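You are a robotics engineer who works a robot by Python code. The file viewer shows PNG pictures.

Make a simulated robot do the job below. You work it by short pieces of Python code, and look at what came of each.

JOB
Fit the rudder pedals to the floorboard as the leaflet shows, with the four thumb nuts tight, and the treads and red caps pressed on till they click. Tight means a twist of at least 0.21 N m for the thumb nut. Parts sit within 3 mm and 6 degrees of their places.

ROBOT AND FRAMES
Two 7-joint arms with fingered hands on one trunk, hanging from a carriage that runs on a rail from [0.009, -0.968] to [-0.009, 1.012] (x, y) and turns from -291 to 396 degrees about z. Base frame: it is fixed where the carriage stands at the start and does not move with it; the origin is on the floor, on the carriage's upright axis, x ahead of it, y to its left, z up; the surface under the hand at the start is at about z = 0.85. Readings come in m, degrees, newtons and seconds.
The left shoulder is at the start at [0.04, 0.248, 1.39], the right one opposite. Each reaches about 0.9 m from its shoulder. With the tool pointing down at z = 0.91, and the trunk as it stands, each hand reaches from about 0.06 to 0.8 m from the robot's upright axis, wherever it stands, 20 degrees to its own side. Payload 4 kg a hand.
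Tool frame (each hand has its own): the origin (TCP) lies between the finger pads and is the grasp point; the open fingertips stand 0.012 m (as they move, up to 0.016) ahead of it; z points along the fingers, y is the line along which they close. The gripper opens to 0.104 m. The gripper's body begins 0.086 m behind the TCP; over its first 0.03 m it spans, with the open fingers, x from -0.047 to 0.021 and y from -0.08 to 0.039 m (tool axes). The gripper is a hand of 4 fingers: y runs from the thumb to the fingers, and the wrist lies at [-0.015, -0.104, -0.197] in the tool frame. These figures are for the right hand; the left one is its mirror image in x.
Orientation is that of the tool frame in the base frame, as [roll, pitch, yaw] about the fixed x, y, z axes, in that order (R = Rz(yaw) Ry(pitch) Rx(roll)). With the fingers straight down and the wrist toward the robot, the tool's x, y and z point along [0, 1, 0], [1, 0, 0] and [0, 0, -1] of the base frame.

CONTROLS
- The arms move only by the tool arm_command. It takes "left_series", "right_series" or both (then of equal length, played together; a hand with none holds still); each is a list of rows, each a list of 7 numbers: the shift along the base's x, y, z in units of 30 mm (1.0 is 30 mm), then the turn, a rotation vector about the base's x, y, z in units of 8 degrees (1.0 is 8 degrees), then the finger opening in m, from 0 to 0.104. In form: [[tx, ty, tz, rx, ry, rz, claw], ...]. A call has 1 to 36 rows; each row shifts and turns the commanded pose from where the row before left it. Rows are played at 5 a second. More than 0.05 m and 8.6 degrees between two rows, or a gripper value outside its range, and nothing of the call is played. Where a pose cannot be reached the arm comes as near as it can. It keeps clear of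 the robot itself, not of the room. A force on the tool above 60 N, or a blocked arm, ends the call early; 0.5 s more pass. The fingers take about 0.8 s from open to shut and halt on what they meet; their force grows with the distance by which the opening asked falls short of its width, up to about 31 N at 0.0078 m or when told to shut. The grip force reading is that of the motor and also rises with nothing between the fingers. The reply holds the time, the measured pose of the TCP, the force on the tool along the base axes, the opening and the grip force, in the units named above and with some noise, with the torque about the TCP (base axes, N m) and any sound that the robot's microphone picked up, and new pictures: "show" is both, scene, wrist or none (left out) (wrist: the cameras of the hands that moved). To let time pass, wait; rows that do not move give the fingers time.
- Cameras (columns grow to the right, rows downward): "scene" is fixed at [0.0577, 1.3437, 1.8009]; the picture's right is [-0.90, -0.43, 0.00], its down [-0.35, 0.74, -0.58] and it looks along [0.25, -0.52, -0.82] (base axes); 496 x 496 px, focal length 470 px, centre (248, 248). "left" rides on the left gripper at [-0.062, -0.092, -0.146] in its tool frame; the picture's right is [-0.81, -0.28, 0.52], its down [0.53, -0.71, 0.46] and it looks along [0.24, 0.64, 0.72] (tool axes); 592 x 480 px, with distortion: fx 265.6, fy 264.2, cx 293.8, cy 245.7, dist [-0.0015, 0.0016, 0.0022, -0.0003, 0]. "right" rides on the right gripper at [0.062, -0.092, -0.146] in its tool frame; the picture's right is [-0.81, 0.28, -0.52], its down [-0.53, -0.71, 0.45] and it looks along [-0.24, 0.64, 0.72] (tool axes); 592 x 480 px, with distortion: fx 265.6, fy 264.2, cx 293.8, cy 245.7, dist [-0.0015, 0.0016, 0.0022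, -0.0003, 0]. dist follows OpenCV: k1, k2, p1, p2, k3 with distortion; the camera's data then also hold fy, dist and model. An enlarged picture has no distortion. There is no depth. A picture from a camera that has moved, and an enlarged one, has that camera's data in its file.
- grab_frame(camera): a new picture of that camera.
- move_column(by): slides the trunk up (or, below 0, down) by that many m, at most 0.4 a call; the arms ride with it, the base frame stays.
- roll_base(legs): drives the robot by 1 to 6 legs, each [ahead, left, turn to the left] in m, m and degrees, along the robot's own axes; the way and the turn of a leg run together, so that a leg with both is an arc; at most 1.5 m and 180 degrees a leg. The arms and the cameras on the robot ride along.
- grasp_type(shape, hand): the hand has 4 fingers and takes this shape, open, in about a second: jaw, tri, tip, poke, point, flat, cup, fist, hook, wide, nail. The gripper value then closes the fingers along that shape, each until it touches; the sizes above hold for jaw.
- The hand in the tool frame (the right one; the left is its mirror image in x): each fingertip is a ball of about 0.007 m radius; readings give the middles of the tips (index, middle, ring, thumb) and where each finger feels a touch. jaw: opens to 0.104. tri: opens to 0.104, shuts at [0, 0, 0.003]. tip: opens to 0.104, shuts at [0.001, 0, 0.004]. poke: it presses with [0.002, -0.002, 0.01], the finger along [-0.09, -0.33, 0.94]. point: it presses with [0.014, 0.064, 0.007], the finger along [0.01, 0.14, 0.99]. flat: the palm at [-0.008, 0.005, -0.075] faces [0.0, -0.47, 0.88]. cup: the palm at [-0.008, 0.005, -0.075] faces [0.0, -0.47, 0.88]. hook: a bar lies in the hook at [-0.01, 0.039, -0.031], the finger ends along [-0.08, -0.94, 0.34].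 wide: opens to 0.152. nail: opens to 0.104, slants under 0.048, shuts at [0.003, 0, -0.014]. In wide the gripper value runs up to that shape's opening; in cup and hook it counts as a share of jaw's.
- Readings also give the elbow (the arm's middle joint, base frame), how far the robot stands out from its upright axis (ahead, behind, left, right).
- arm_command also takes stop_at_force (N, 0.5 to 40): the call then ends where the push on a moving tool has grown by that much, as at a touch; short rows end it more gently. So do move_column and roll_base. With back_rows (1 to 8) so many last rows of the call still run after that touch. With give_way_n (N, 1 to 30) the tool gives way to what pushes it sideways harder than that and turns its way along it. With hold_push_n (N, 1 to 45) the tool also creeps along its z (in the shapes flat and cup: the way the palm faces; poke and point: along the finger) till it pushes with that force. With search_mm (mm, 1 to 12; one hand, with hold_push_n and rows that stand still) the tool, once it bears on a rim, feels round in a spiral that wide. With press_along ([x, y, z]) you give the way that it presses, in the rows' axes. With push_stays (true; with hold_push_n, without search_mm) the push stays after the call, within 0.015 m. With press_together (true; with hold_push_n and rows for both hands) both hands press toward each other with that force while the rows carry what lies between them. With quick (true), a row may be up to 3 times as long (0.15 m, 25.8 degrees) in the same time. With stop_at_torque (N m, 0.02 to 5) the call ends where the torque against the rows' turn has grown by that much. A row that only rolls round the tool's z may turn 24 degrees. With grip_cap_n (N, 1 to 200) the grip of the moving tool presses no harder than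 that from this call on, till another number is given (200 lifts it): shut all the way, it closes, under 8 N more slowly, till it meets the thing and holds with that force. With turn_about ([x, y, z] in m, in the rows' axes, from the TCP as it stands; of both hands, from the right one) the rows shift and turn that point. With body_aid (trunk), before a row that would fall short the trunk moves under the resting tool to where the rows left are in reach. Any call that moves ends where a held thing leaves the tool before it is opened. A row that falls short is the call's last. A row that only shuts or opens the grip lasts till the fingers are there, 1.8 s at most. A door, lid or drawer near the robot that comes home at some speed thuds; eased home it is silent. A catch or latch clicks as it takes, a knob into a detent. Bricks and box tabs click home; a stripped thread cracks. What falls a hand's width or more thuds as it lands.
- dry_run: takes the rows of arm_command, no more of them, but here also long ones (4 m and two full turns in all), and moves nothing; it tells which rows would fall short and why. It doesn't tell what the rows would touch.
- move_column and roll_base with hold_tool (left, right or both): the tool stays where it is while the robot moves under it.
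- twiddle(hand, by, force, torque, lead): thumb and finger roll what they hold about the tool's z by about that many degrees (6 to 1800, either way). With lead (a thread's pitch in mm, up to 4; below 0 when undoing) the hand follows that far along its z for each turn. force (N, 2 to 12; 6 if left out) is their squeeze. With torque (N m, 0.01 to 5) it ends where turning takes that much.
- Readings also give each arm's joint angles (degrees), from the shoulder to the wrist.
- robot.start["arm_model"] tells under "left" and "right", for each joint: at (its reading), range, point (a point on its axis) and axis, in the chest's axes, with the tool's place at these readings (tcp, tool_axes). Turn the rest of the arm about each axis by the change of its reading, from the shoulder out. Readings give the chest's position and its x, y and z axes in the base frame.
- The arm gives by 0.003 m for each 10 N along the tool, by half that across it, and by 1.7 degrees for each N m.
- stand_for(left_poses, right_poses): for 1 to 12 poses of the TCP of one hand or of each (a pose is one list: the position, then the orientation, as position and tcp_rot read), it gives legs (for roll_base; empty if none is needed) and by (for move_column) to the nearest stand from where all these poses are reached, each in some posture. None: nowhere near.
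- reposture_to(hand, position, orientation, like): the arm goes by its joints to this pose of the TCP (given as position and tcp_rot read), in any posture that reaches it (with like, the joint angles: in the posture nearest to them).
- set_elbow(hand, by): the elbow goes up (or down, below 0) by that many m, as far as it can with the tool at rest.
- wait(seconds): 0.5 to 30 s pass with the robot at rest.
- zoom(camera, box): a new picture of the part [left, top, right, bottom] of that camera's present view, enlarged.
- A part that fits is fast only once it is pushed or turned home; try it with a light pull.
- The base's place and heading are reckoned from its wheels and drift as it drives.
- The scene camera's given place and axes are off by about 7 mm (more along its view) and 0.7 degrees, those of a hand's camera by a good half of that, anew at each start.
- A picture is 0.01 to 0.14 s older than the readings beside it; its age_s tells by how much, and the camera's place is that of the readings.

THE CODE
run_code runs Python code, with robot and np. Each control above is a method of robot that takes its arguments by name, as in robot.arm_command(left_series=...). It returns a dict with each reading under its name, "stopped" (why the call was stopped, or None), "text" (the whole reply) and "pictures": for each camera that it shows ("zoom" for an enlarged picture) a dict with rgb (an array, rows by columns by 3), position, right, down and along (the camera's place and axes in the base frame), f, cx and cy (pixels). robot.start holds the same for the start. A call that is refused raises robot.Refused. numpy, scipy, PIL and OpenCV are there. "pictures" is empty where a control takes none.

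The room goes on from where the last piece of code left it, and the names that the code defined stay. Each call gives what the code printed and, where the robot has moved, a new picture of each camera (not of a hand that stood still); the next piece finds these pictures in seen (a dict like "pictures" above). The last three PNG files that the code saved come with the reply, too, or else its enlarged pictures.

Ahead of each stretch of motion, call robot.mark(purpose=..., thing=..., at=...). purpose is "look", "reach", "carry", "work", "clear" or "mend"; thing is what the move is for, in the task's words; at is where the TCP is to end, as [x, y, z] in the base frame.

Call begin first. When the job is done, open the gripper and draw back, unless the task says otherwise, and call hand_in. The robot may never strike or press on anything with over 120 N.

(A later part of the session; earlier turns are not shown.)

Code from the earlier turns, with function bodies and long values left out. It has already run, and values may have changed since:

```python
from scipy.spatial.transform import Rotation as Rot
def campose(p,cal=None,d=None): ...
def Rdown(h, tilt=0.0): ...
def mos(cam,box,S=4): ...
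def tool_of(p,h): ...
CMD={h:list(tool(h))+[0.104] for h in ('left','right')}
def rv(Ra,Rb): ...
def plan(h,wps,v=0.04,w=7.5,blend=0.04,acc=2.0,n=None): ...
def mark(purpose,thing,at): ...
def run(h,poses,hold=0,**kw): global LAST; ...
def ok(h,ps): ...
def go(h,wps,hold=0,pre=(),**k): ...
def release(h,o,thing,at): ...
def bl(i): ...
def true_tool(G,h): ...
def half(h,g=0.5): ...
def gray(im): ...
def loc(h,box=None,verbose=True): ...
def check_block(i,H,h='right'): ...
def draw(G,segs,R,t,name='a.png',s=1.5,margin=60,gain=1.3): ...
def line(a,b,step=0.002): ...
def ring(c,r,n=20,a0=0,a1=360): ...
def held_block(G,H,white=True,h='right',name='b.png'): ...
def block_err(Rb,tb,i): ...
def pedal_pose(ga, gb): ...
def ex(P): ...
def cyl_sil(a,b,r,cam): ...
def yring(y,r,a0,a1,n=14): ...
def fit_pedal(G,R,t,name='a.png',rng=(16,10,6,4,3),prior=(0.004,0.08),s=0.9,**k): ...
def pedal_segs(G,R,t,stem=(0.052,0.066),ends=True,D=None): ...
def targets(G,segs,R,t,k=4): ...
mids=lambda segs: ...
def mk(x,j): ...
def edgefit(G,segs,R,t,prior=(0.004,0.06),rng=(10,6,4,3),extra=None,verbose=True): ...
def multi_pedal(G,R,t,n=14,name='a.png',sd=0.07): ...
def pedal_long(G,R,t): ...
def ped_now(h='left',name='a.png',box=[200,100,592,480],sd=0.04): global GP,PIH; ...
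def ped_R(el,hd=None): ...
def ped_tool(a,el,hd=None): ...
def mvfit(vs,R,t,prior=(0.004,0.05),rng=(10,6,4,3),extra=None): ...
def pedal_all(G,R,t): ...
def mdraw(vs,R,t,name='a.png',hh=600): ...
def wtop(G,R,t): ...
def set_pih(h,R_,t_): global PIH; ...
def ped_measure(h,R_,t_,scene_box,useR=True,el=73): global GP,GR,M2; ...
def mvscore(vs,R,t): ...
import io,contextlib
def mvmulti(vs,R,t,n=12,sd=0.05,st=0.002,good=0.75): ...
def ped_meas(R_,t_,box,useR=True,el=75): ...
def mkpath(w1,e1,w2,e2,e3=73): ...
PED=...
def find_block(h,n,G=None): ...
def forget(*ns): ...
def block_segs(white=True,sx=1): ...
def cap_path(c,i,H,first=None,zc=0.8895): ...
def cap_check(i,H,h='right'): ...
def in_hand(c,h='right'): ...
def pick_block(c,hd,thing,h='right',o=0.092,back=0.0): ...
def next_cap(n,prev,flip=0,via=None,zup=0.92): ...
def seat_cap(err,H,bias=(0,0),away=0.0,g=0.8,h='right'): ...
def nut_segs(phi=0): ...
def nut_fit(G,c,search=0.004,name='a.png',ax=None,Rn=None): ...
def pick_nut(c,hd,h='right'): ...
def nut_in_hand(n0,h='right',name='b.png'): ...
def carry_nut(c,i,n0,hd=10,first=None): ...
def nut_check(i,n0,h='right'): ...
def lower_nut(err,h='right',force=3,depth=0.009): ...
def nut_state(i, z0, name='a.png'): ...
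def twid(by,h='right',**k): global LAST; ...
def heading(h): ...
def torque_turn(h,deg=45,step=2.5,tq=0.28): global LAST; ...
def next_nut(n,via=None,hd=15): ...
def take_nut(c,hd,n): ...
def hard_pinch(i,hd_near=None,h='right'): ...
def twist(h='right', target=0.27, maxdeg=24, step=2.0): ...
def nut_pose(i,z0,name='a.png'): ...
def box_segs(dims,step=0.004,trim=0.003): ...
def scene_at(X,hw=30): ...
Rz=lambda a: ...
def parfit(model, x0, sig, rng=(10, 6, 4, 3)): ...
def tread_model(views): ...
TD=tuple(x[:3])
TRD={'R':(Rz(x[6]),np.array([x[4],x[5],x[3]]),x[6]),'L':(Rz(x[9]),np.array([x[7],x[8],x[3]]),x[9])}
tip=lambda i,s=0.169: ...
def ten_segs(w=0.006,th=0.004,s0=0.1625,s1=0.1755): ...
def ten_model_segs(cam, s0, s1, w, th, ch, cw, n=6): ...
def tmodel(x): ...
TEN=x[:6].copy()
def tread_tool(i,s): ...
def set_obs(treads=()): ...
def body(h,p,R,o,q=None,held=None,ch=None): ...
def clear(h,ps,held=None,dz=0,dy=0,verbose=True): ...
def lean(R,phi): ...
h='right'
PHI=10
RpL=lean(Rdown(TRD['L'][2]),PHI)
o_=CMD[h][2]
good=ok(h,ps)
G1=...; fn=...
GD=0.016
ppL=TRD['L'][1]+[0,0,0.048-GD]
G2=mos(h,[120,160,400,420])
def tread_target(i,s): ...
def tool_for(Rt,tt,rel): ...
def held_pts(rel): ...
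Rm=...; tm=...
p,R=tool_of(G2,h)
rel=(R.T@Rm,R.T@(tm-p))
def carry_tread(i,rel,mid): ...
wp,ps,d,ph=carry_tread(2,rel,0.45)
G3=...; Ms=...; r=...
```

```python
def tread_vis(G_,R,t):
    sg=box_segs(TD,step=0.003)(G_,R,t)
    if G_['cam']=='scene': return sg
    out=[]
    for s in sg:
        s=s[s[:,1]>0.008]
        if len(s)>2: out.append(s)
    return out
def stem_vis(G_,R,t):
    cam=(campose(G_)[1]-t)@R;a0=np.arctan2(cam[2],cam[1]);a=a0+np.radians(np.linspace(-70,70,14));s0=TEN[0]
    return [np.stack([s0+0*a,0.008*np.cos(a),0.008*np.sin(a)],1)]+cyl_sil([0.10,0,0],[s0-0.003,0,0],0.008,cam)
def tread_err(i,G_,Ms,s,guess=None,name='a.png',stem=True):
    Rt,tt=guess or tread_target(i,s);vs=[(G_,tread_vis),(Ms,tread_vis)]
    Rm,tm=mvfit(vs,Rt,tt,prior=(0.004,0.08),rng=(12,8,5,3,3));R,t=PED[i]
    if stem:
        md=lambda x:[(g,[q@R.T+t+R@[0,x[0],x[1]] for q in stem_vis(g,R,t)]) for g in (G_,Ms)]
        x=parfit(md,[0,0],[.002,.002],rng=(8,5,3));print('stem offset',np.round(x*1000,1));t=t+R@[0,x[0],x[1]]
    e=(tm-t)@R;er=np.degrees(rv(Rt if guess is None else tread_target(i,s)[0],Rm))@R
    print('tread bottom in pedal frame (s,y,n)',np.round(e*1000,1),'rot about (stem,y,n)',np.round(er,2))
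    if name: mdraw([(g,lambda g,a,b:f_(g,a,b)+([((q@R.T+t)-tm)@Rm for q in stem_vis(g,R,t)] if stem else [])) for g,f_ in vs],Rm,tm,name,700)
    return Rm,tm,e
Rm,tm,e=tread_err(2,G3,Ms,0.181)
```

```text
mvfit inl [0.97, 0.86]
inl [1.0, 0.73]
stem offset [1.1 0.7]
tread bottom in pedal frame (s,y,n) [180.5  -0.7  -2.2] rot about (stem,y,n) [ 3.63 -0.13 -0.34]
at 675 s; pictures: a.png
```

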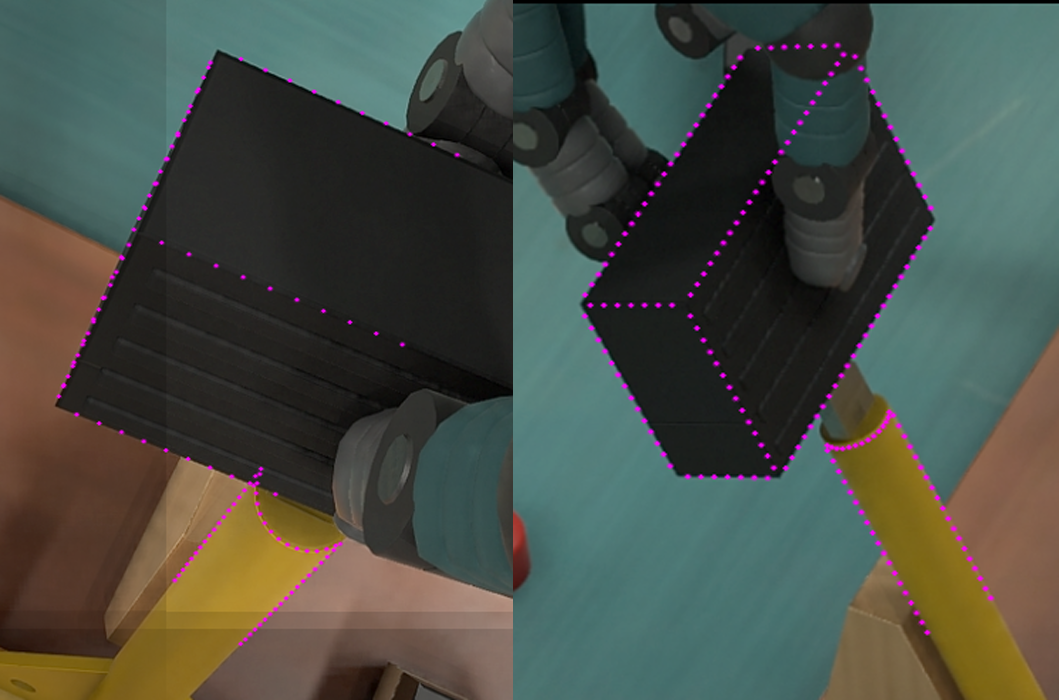

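```python
def correct(i,Rm,tm,e,s_new,g=0.85,gr=1.0):
    R,t=PED[i];p,Rc,o=CMD[h];dR=Rot.from_rotvec(rv(Rm,tread_target(i,0)[0])*gr).as_matrix()
    return tm+dR@(p-tm)+R@[s_new-e[0],-e[1]*g,-e[2]*g],dR@Rc,o
q=correct(2,Rm,tm,e,0.176)
r=run(h,plan(h,[q],n=3),hold=1)
G3=loc(h,verbose=False);Ms=scene_at(tip(2,0.17),36)
Rm,tm,e=tread_err(2,G3,Ms,0.176)
```

```text
t=676.4 right cmd=[0.4411 0.759  1.04  ] cam-cmd=[-0.4  0.2 -0.1] read-cmd=[-0.8  0.2  0.4] rerr=[-0.3  0.1  0.2] F=[-0.2, -0.9, -1.2] T=[0.03, 0.01, 0.0] open=0.0181 gf=30.7
   > right_touch: [[0.008, 0.0131, 0.0038], [-0.0107, 0.0121, 0.0032], -, [0.0013, -0.0125, 0.0032]]
mvfit inl [0.91, 0.91]
inl [0.67, 0.51]
stem offset [ 0.9 -0.1]
tread bottom in pedal frame (s,y,n) [175.8  -0.4   3.4] rot about (stem,y,n) [-6.99  1.02  1.18]
at 676 s; pictures: scene, right, a.png
```

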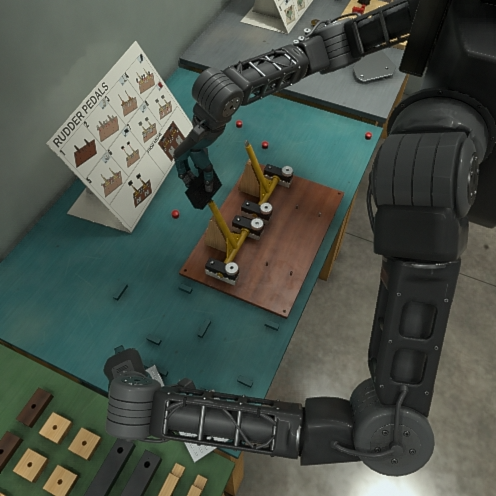

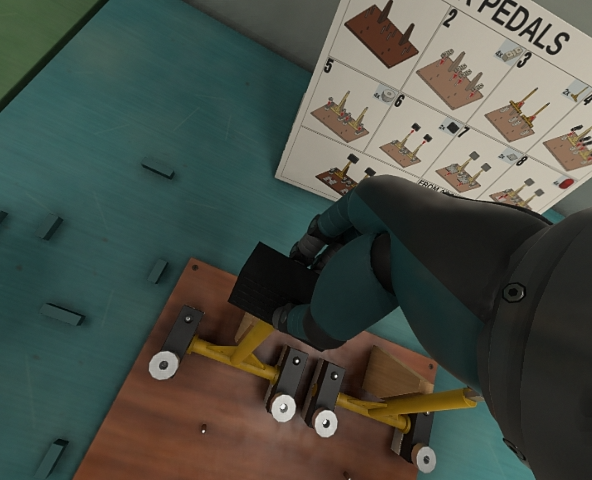

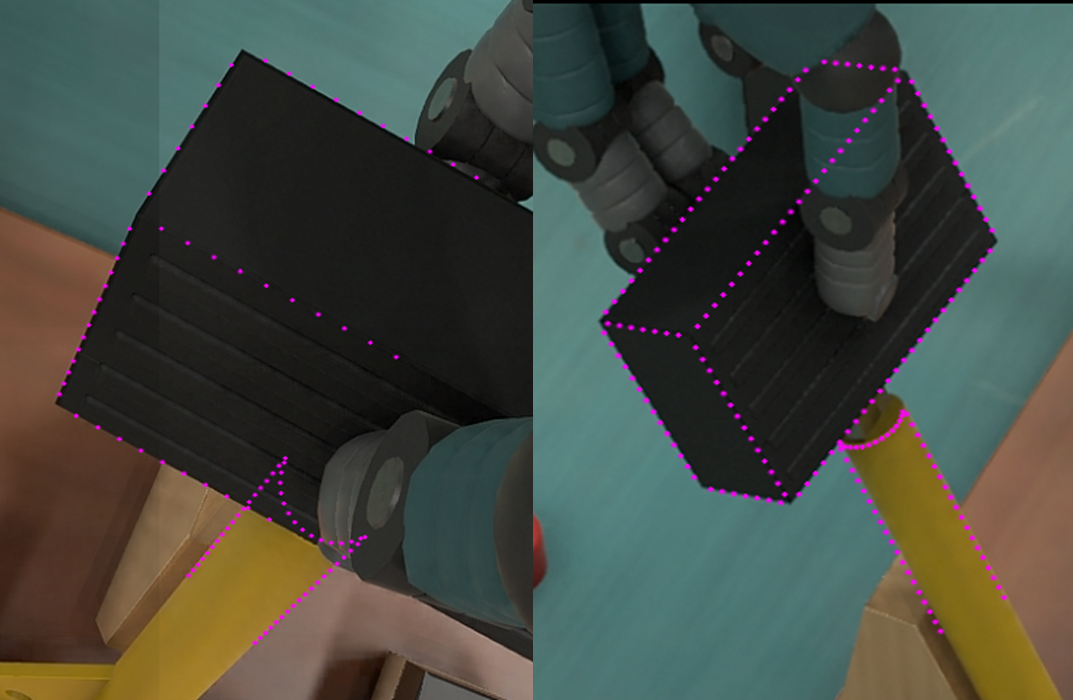

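```python
for k in range(4):
    r=robot.wait(seconds=0.5);LAST=r;print(r['right_fingertips'],r['right_touch'],r['right_gripper_force'],r['right_opening'])
G3=loc(h,verbose=False);Ms=scene_at(tip(2,0.17),36)
Rm,tm,e=tread_err(2,G3,Ms,0.176,guess=(Rm,tm))
```

```text
[[0.0083, 0.0165, 0.0041], [-0.0111, 0.0166, 0.0046], [-0.0256, -0.0041, -0.0652], [0.0016, -0.0175, 0.0034]] [[0.0077, 0.0136, 0.0045], [-0.0111, 0.0121, 0.002], None, [0.0007, -0.0136, 0.0035]] 30.8 0.018
[[0.0083, 0.0165, 0.0041], [-0.0075, 0.0172, 0.0035], [-0.0256, -0.0041, -0.0652], [0.0016, -0.0175, 0.0034]] [[0.0079, 0.0127, 0.0043], [-0.0067, 0.0137, 0.0038], None, [0.0015, -0.0131, 0.0031]] 31.6 0.0172
[[0.0083, 0.0165, 0.0041], [-0.0075, 0.0172, 0.0035], [-0.0256, -0.0041, -0.0652], [0.0016, -0.0175, 0.0034]] [[0.0079, 0.0122, 0.0042], [-0.0067, 0.0127, 0.0037], None, [0.0007, -0.0133, 0.003]] 31.0 0.0172
[[0.0083, 0.0165, 0.0041], [-0.0075, 0.0172, 0.0035], [-0.0256, -0.0041, -0.0652], [0.0016, -0.0175, 0.0034]] [[0.008, 0.0134, 0.0036], [-0.0074, 0.0135, 0.0039], None, [0.0012, -0.0137, 0.0035]] 31.2 0.0172
mvfit inl [0.91, 0.93]
inl [0.78, 0.47]
stem offset [1.2 0.5]
tread bottom in pedal frame (s,y,n) [176.    0.7   2.3] rot about (stem,y,n) [-3.42  0.41 -0.16]
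at 678 s; pictures: scene, a.png
```

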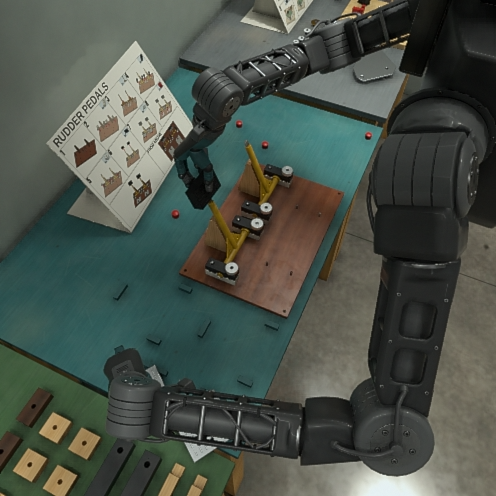

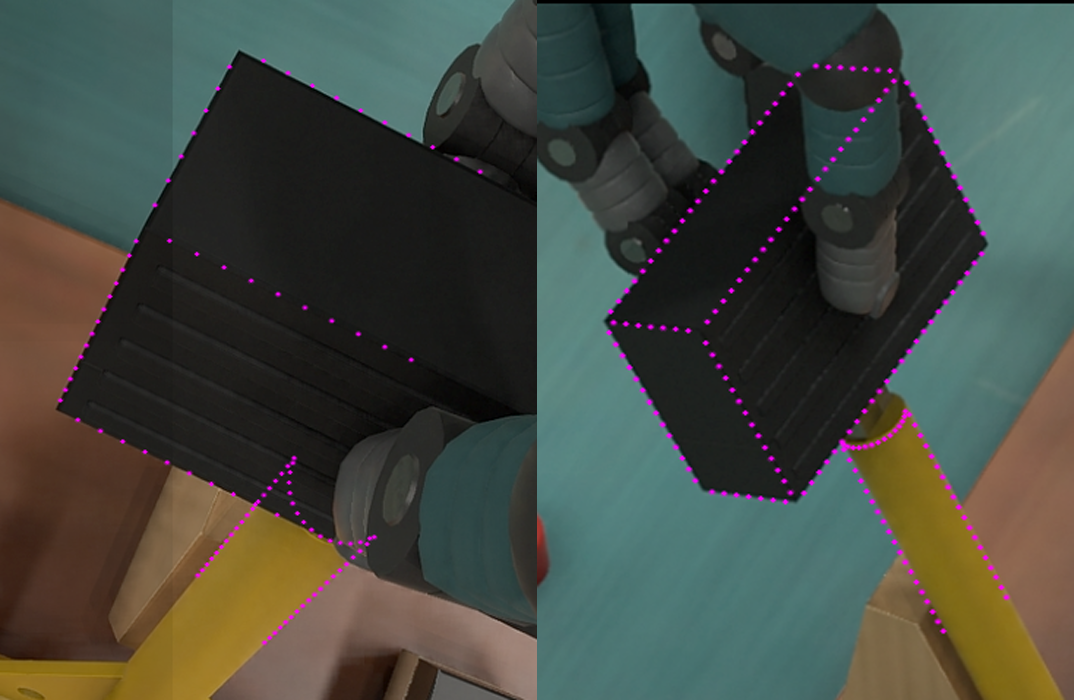

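```python
def quick_tread(Rm,tm):
    z=robot.zoom(camera='right',box=[200,225,318,343]);G_=dict(z['pictures']['zoom']);G_['cam']='right'
    pose=tool_of(G_,h)
    with contextlib.redirect_stdout(io.StringIO()): R_,t_=mvfit([(G_,tread_vis)],pose[1]@rel[0],pose[0]+pose[1]@rel[1],prior=(0.002,0.06),rng=(14,8,4,3))
    Rr=pose[1].T@R_;return np.round(np.degrees(rv(rel[0],Rr)),1),np.round((pose[1].T@(t_-pose[0])-rel[1])*1000,1)
for k in range(3):
    print(quick_tread(Rm,tm));r=robot.wait(seconds=0.5);print(r['time'] if 'time' in r else '',r['right_fingertips'])
r=run(h,[tuple(CMD[h])]*2,grip_cap_n=18)
for k in range(4):
    print(quick_tread(Rm,tm));r=robot.wait(seconds=0.5);LAST=r;print(r['right_fingertips'],r['right_gripper_force'])
G3=loc(h,verbose=False);Ms=scene_at(tip(2,0.17),36)
Rm,tm,e=tread_err(2,G3,Ms,0.176,guess=(Rm,tm))
```

```text
(array([ 0.5,  0.7, -0. ]), array([0.9, 0. , 1.2]))
678.9 [[0.0083, 0.0165, 0.0041], [-0.0075, 0.0172, 0.0035], [-0.0256, -0.0041, -0.0652], [0.0016, -0.0175, 0.0034]]
(array([0.5, 0.7, 0. ]), array([0.9, 0. , 1.2]))
679.4 [[0.008, 0.0161, 0.0039], [-0.0075, 0.0178, 0.0039], [-0.0256, -0.0041, -0.0652], [-0.0019, -0.0179, 0.0025]]
(array([ 0.8, -1. , -3.6]), array([-0.4, -0.1,  0.5]))
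679.9 [[0.007, 0.0158, 0.0044], [-0.0131, 0.0157, 0.0026], [-0.0256, -0.0041, -0.0652], [-0.0002, -0.018, 0.0029]]
t=680.8 right cmd=[0.4411 0.759  1.04  ] cam-cmd=[-0.3  0.1  0.1] read-cmd=[-0.7  0.1  0.6] rerr=[-0.3  0.   0.2] F=[-0.1, 0.0, -0.8] T=[-0.03, 0.0, 0.0] open=0.0188 gf=18.3
   > right_mean force: [-0.12, 0.3, -0.94]
   > right_touch: [[0.0091, 0.0127, 0.0035], [-0.0104, 0.0122, 0.004], -, [-0.001, -0.0138, 0.0033]]
(array([ 0.3,  0.2, -1.8]), array([-0.7, -0.1,  1.4]))
[[0.0087, 0.0157, 0.0038], [-0.0086, 0.0164, 0.0043], [-0.0256, -0.0041, -0.0652], [-0.0011, -0.0188, 0.0027]] 17.8
(array([ 0.5,  0.3, -1.8]), array([-0.3, -0.3,  1.2]))
[[0.0087, 0.0157, 0.0038], [-0.0086, 0.0164, 0.0043], [-0.0256, -0.0041, -0.0652], [-0.0011, -0.0188, 0.0027]] 18.0
(array([ 1. ,  0.4, -1.8]), array([-0.5,  0.1,  2.4]))
[[0.0087, 0.0157, 0.0038], [-0.0086, 0.0164, 0.0043], [-0.0256, -0.0041, -0.0652], [-0.0011, -0.0188, 0.0027]] 17.8
(array([ 0.1,  0.4, -2. ]), array([-0.3, -0.3,  1.2]))
[[0.0087, 0.0157, 0.0038], [-0.0086, 0.0164, 0.0043], [-0.0256, -0.0041, -0.0652], [-0.0011, -0.0188, 0.0027]] 18.5
mvfit inl [0.96, 0.91]
inl [0.71, 0.49]
stem offset [1.  0.3]
tread bottom in pedal frame (s,y,n) [176.   -0.3   3. ] rot about (stem,y,n) [-1.52 -0.27  0.22]
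at 683 s; pictures: scene, a.png
```

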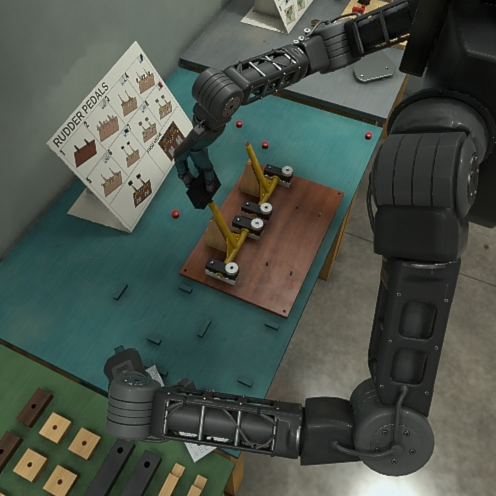

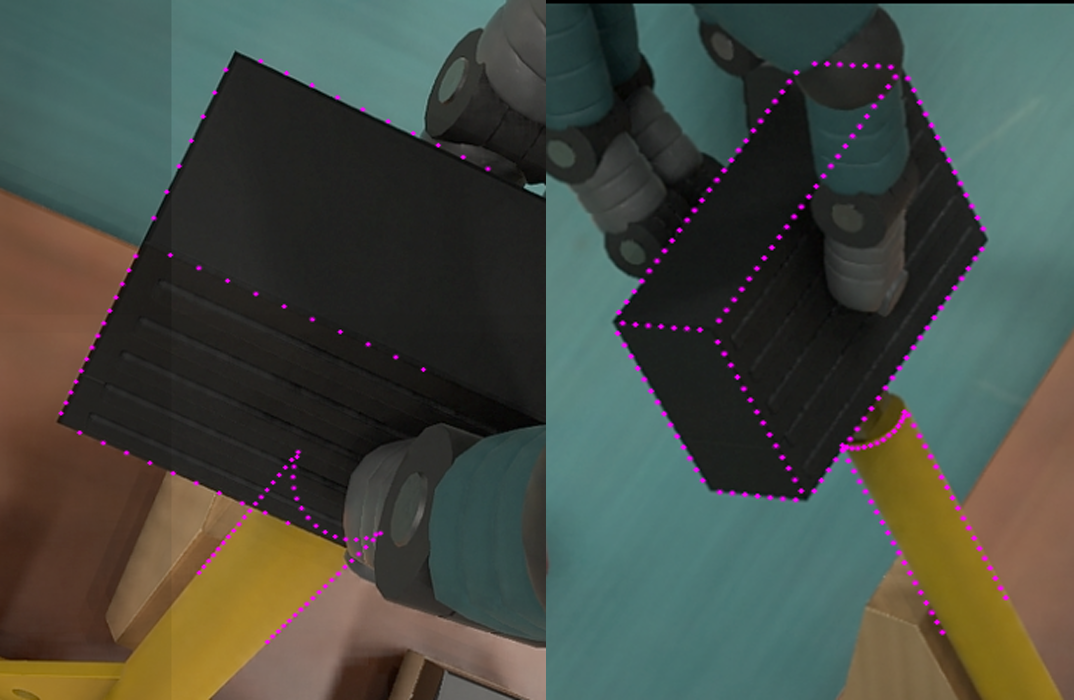

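```python
e[1]+=0.0005;e[2]+=0.0001
q=correct(2,Rm,tm,e,0.175,g=0.8)
r=run(h,plan(h,[q],n=3),hold=1)
G3=loc(h,verbose=False);Ms=scene_at(tip(2,0.17),36)
Rm,tm,e=tread_err(2,G3,Ms,0.175)
```

```text
t=684.1 right cmd=[0.4431 0.7588 1.0381] cam-cmd=[ 0.  -1.4  1.3] read-cmd=[-1.4  0.1  0.3] rerr=[-0.2 -0.1  0. ] F=[-0.4, -0.2, -1.4] T=[-0.01, -0.04, -0.02] open=0.0197 gf=18.0
   > right_touch: [[0.0085, 0.0131, 0.0039], [-0.0089, 0.0124, 0.0041], -, [-0.0003, -0.0138, 0.0032]]
mvfit inl [0.98, 0.89]
inl [0.84, 0.61]
stem offset [ 0.7 -0.3]
tread bottom in pedal frame (s,y,n) [174.8  -0.5   1.4] rot about (stem,y,n) [-0.21 -0.19 -0.14]
at 684 s; pictures: scene, a.png
```

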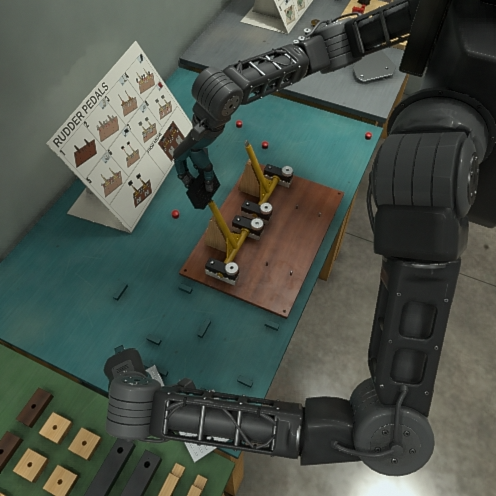

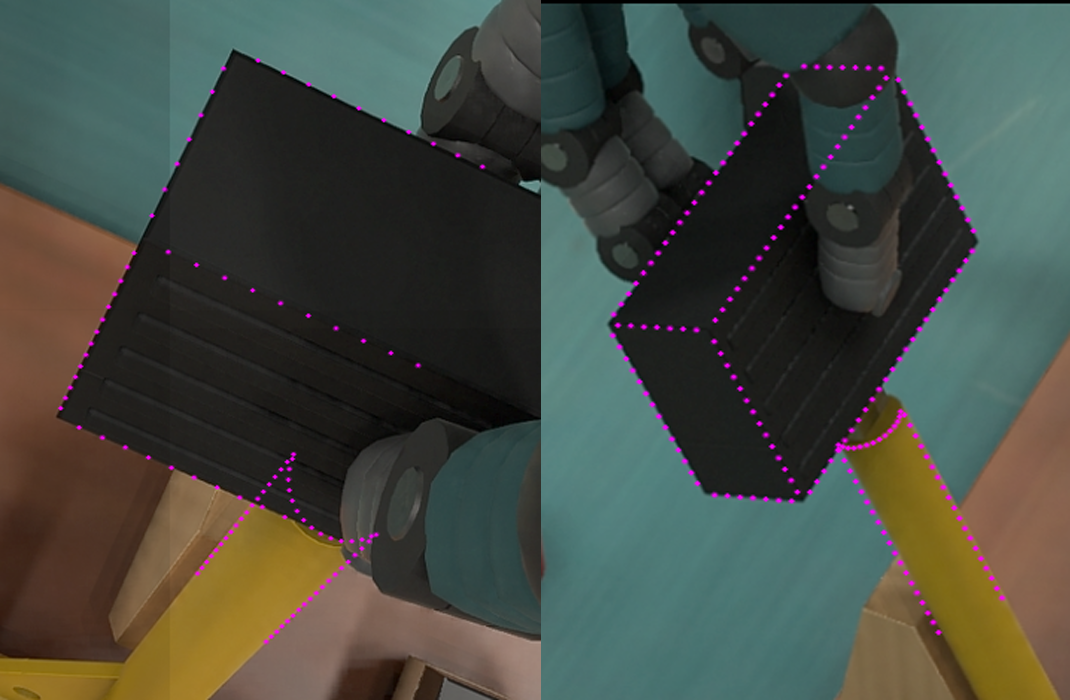

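```python
def slide(i,e,s_to,force,g=0.8,step=0.0015):
    R,t=PED[i];p,Rc,o=CMD[h];p1=p+R@[0,-e[1]*g,-e[2]*g]
    ps=[(p1-R[:,0]*d,Rc,o) for d in np.arange(0.0003,e[0]-s_to,step)]
    r=run(h,ps,stop_at_force=force);print('went',(p-CMD[h][0])@R[:,0]*1000,'F(s,y,n)',np.round(np.array(r[h+'_force'])@R,1));return r
mark('work','tread',list(tool_for(*tread_target(2,0.159),rel)[0]))
e[1]+=0.0002
r=slide(2,e,0.158,5)
G3=loc(h,verbose=False);Ms=scene_at(tip(2,0.17),36)
R,t=PED[2];pose=true_tool(G3,h);Rm,tm,e=tread_err(2,G3,Ms,0,guess=(pose[1]@rel[0],pose[0]+pose[1]@rel[1]),stem=False)
```

```text
t=687.1 right cmd=[0.4392 0.759  1.0257] cam-cmd=[-2.  -0.6  0.8] read-cmd=[-1.6  0.1  1.1] rerr=[-0.1  0.   0. ] F=[-1.8, 1.9, 1.2] T=[-0.04, 0.06, 0.03] open=0.0186 gf=18.0
   > right_touch: [[0.0084, 0.0107, 0.0033], [-0.0092, 0.0117, 0.0032], -, [-0.0006, -0.0143, 0.003]]
   > stopped in row 12 (right hand): the force on the tool changed by as much as was asked; the commanded pose now lies on the row's line, as far along as the tool got
went 12.99430448315505 F(s,y,n) [0.4 1.9 2.1]
mvfit inl [0.95, 0.93]
tread bottom in pedal frame (s,y,n) [162.3   1.5   1.2] rot about (stem,y,n) [-0.55  0.56 -0.92]
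at 687 s; pictures: scene, right, a.png
```

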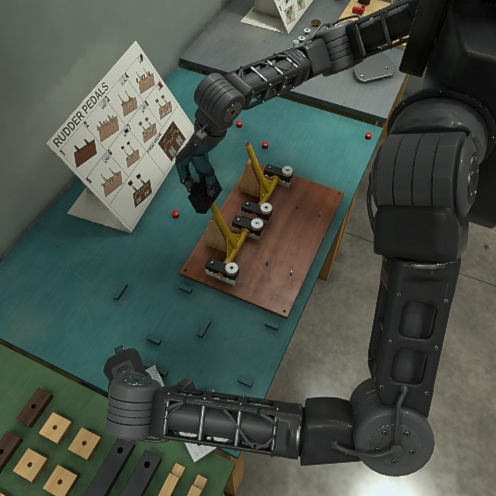

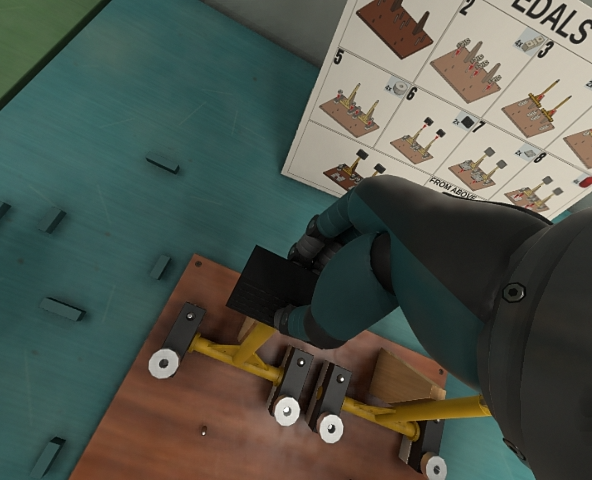

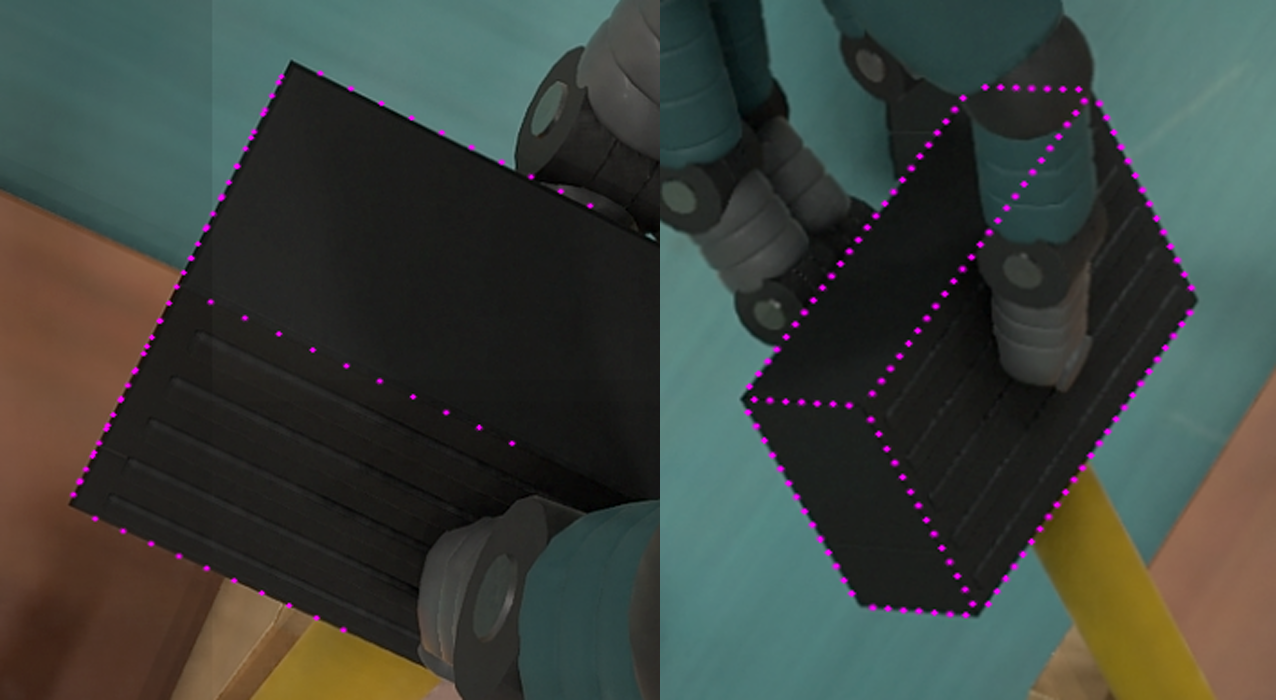

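```python
R,t=PED[2];p,Rc,o=CMD[h];p1=p+R@[0,0.0005,0.0005]
r=run(h,[(p1-R[:,0]*d,Rc,o) for d in np.arange(0.001,0.0121,0.001)],stop_at_force=22,grip_cap_n=22)
print([l for l in r['text'].split('\n') if 'sound' in l or 'click' in l]);print('F(s,y,n)',np.round(np.array(r[h+'_force'])@R,1))
G3=loc(h,verbose=False);Ms=scene_at(tip(2,0.17),36)
Rm,tm,e=tread_err(2,G3,Ms,0.159,stem=False)
```

```text
t=689.9 right cmd=[0.4342 0.7595 1.0148] cam-cmd=[4.  1.5 8.1] read-cmd=[3.3 0.9 8.2] rerr=[ 0.1 -0.3 -0.2] F=[1.6, -1.5, 17.8] T=[-0.01, 0.11, 0.02] open=0.0178 gf=22.1
   > right_touch: [[0.008, 0.0106, 0.0038], [-0.0102, 0.0102, 0.0031], -, [-0.0003, -0.0164, 0.0034]]
   > heard: snap
[]
F(s,y,n) [17.1 -1.5  5.3]
mvfit inl [0.91, 0.88]
tread bottom in pedal frame (s,y,n) [160.9   1.8   1.3] rot about (stem,y,n) [-1.79 -0.38  0.3 ]
at 690 s; pictures: scene, a.png
```

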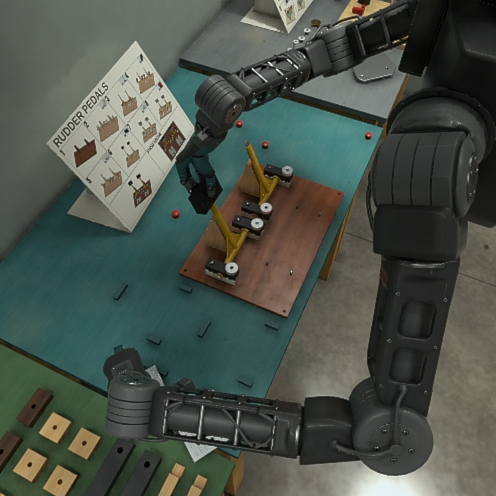

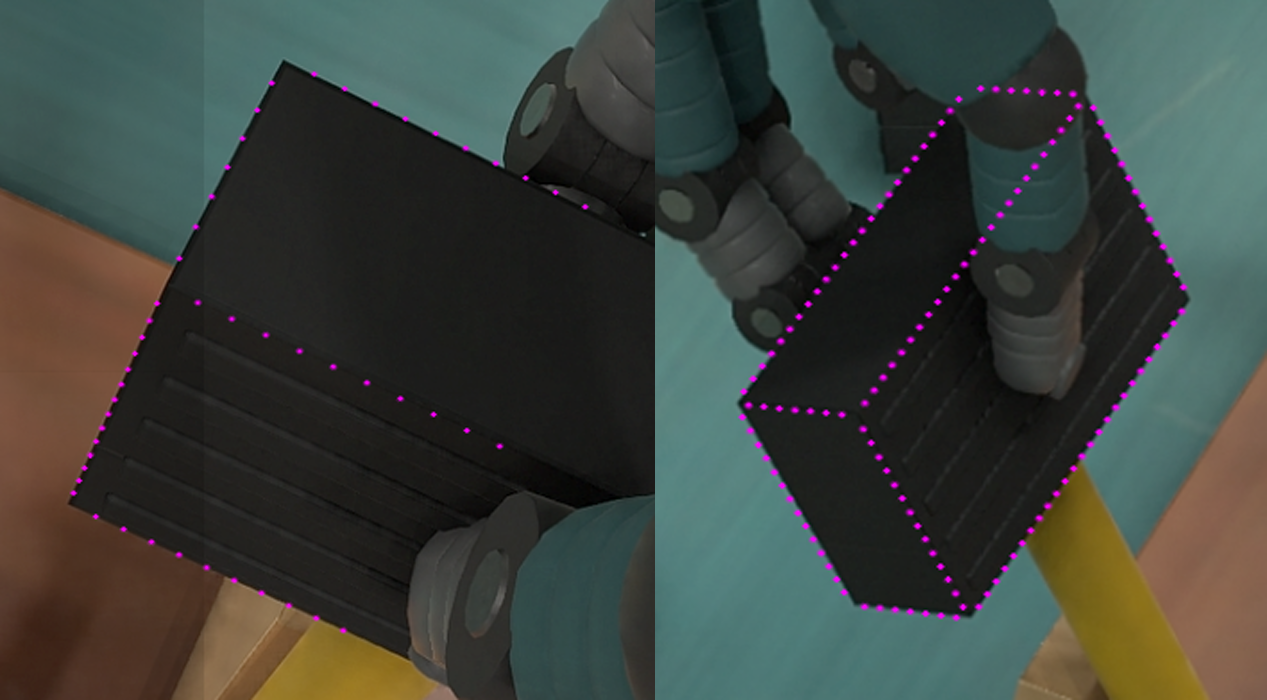

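```python
p,Rc,o=CMD[h]
r=run(h,[(p+R[:,0]*d,Rc,o) for d in (0.004,0.008,0.0105,0.0125)],hold=2)
print('F(s,y,n)',np.round(np.array(r[h+'_mean force'])@R,1))
G3=loc(h,verbose=False);Ms=scene_at(tip(2,0.17),36)
Rm,tm,e=tread_err(2,G3,Ms,0.161,stem=False)
```

```text
t=691.2 right cmd=[0.4389 0.7595 1.0263] cam-cmd=[-2.8 -0.5  0.4] read-cmd=[-2.  -1.2  1.2] rerr=[-0.1  0.  -0.1] F=[-0.8, -0.9, -3.2] T=[-0.01, -0.01, -0.02] open=0.0178 gf=21.6
   > right_mean force: [-0.07, 0.51, -2.33]
   > right_touch: [[0.0086, 0.0108, 0.0029], [-0.0092, 0.0104, 0.0028], -, [-0.0003, -0.015, 0.0027]]
F(s,y,n) [-2.2  0.5 -0.8]
mvfit inl [0.91, 0.88]
tread bottom in pedal frame (s,y,n) [161.3   0.6   1.8] rot about (stem,y,n) [-1.29 -0.21 -0.25]
at 691 s; pictures: scene, a.png
```

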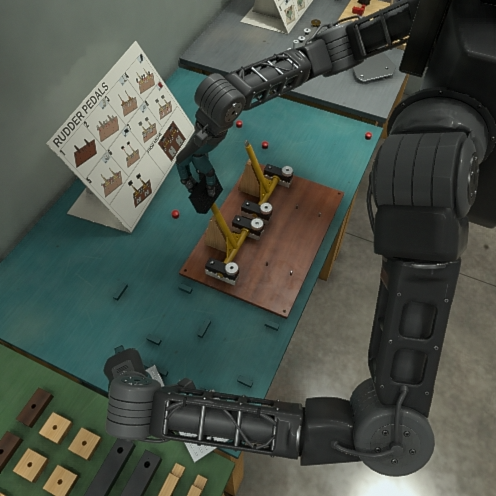

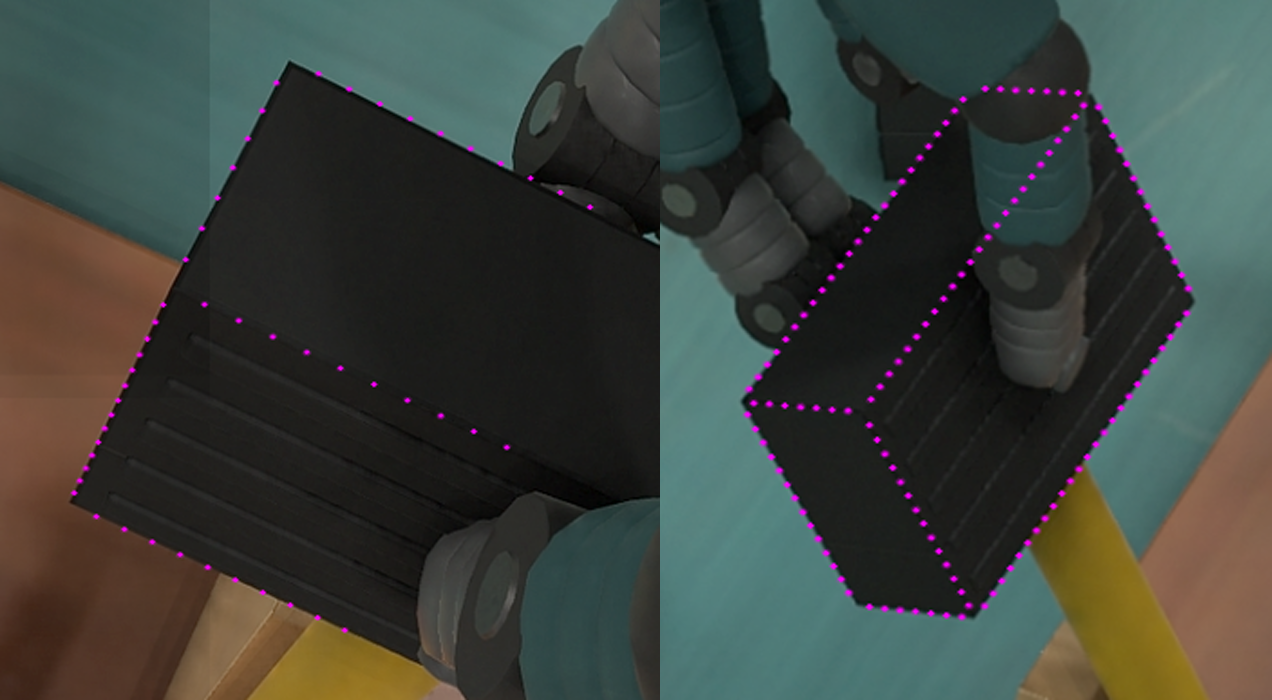

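```python
p,Rc,o=CMD[h]
r=run(h,[(p+R[:,0]*d,Rc,o) for d in (0.001,0.002)],hold=2)
print('F(s,y,n)',np.round(np.array(r[h+'_mean force'])@R,1))
G3=loc(h,verbose=False);Ms=scene_at(tip(2,0.17),36)
Rm,tm,e=tread_err(2,G3,Ms,0.161,stem=False)
```

```text
t=692.1 right cmd=[0.4397 0.7595 1.0282] cam-cmd=[-2.6 -0.1 -1.3] read-cmd=[-2.8 -0.3 -1.4] rerr=[-0.2 -0.   0. ] F=[-2.3, -0.4, -5.4] T=[0.0, 0.0, 0.0] open=0.0176 gf=22.1
   > right_mean force: [-2.45, 0.11, -4.55]
   > right_touch: [[0.0082, 0.0108, 0.003], [-0.009, 0.0115, 0.0036], -, [0.0005, -0.0149, 0.0026]]
F(s,y,n) [-5.1  0.1  0.5]
mvfit inl [0.83, 0.88]
tread bottom in pedal frame (s,y,n) [162.    1.3   1.8] rot about (stem,y,n) [-1.24 -0.33 -0.02]
at 692 s; pictures: scene, a.png
```

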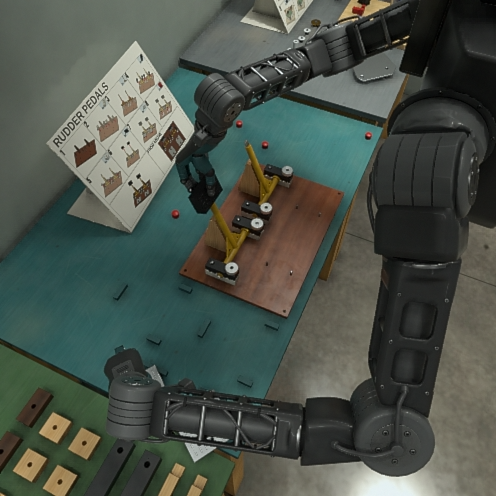

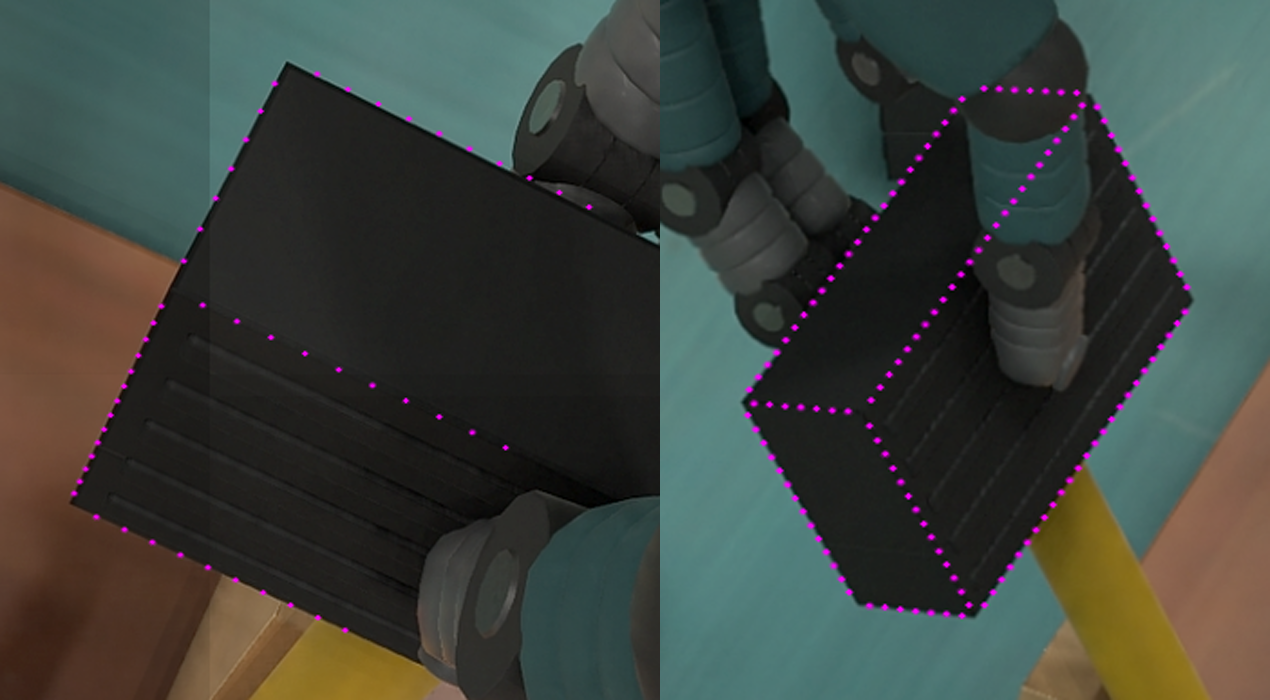

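```python
set_obs(treads=(2,));PHI=11
RpR=lean(Rdown(TRD['R'][2]),PHI);ppR=TRD['R'][1]+[0,0,0.048-GD]
p,Rc,o_=CMD[h];CMD[h][2]=0.06
wp=[(p+PED[2][0][:,0]*0.04,None,None),([0.53,0.66,1.05],lean(Rdown(12,10),PHI),None),(ppR+[0.003,0,0.11],RpR,None),(ppR+[0,0,0.042],RpR,None)]
ps=plan(h,wp,blend=0.05);d=clear(h,ps[2:]);clear(h,[(ppR,RpR,0.05)]);good=ok(h,ps);CMD[h][2]=o_
if d>0.008 and good:
    release(h,0.06,'tread',list(wp[0][0]));half(h,0.8);mark('reach','tread',list(ppR))
    r=go(h,wp,blend=0.05,hold=1);print(r['right_joint angles'])
    G1=loc(h,box=[0,0,592,480]);draw(G1,fn(G1,*TRD['R'][:2]),*TRD['R'][:2],'a.png',1.5)
    Ms=scene_at(tip(2,0.15),40);mdraw([(Ms,tread_vis)],*tread_target(2,0.161),'b.png',700)
```

```text
10 rows; joint margin 42 [('thumb', 'tread2', 16, 0), ('cam', 'stem1', 50, 9), ('finger', 'tread2', 51, 0), ('thumb', 'stem2', 57, 0), ('knuck', 'tread2', 73, 0), ('thumb', 'stem1', 74, 4)] [ 34.  31. -53.  76.  53. -42.   6.]
1 rows; joint margin 50 [('cam', 'stem1', 31, 0), ('brk', 'stem1', 77, 0), ('cam', 'post1', 80, 0), ('wrist', 'stem1', 84, 0), ('fl', 'stem1', 90, 0), ('forearm', 'stem1', 96, 0)] [ 33.  27. -54.  68.  55. -37.  -0.]
t=694.4 right cmd=[0.4397 0.7595 1.0282] cam-cmd=[-2.4  0.5 -1.2] read-cmd=[-2.5  0.2 -1.3] rerr=[-0.2 -0.1 -0. ] F=[-0.3, -0.1, 0.1] T=[-0.02, 0.0, 0.01] open=0.059 gf=0.0
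   > right_mean force: [-0.42, -0.19, -0.98]
t=697.2 right cmd=[0.5752 0.533  0.893 ] cam-cmd=[-0.5 -0.8  1.9] read-cmd=[-0.1 -0.5  1.2] rerr=[-0.1  0.1 -0. ] F=[0.0, -0.5, -1.1] T=[0.01, -0.02, 0.02] open=0.0597 gf=0.0
[41.1, 35.4, -66.2, 76.9, 57.4, -36.1, 12.4]
too few landmarks []
at 697 s; pictures: scene, right, a.png, b.png
```

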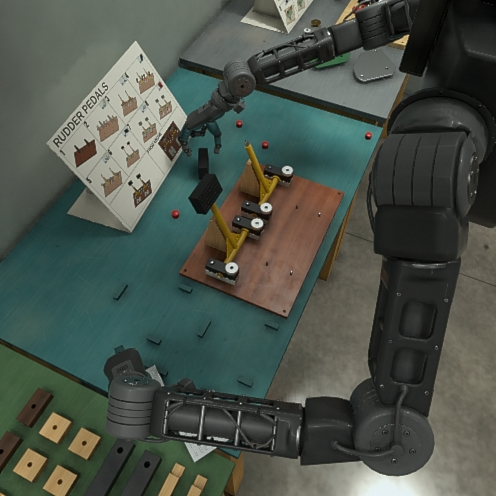

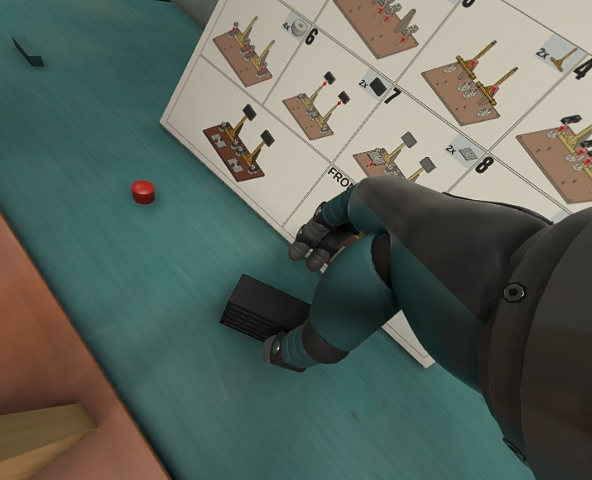

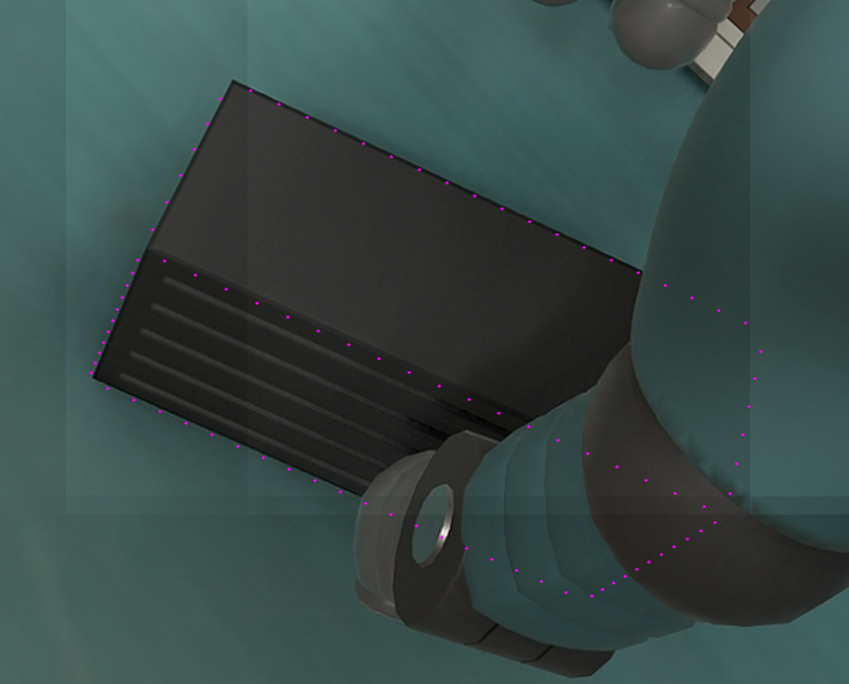

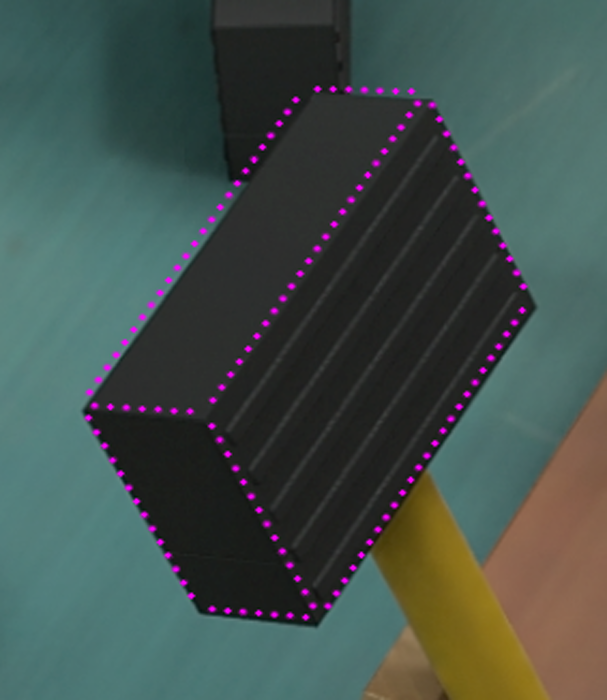

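```python
half(h,0.6)
r=go(h,[(ppR+[0,0,0.02],RpR,0.06),(ppR,RpR,0.052)],v=0.015,blend=0.01)
if not r['stopped'] and abs(r['right_force'][2])<4:
    p,R,_=CMD[h];r=run(h,[(p,R,0.0)]*2,grip_cap_n=18);print(r['right_fingertips'])
G2=mos(h,[120,160,400,420]);Ms=scene_at(ppR,30)
Rm,tm=mvfit([(G2,tread_vis),(Ms,tread_vis)],*TRD['R'][:2],prior=(0.002,0.03))
print((tm-TRD['R'][1])*1000,np.degrees(rv(TRD['R'][0],Rm)))
p,R=tool_of(G2,h);rel=(R.T@Rm,R.T@(tm-p));print(np.round(rel[1]*1000,1))
mdraw([(G2,tread_vis),(Ms,tread_vis)],Rm,tm,'a.png',600)
```

```text
t=698.7 right cmd=[0.5752 0.533  0.851 ] cam-cmd=[2.  0.9 0.5] read-cmd=[ 1.6 -0.1  0.4] rerr=[ 0.  -0.  -0.2] F=[-0.6, 0.0, 0.8] T=[0.0, 0.03, -0.01] open=0.0518 gf=0.1
t=700.8 right cmd=[0.5752 0.533  0.851 ] cam-cmd=[2.  0.5 0.6] read-cmd=[ 1.7 -0.5  0.5] rerr=[ 0.  -0.1 -0.2] F=[0.3, -0.1, 0.6] T=[-0.01, -0.01, -0.03] open=0.0199 gf=17.8
   > right_mean force: [-0.04, 0.0, 0.13]
   > right_touch: [[0.0078, 0.0125, 0.0044], [-0.0078, 0.0132, 0.0034], -, [0.0003, -0.0131, 0.0035]]
[[0.0087, 0.0168, 0.0043], [-0.0077, 0.0169, 0.0033], [-0.025, -0.0069, -0.0618], [-0.0003, -0.0175, 0.0028]]
mvfit inl [0.7, 0.59]
[0.8933 0.0508 0.5276] [ 0.1868 -0.6613  0.2001]
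[-6.  -1.2 31.5]
at 701 s; pictures: scene, right, a.png
```

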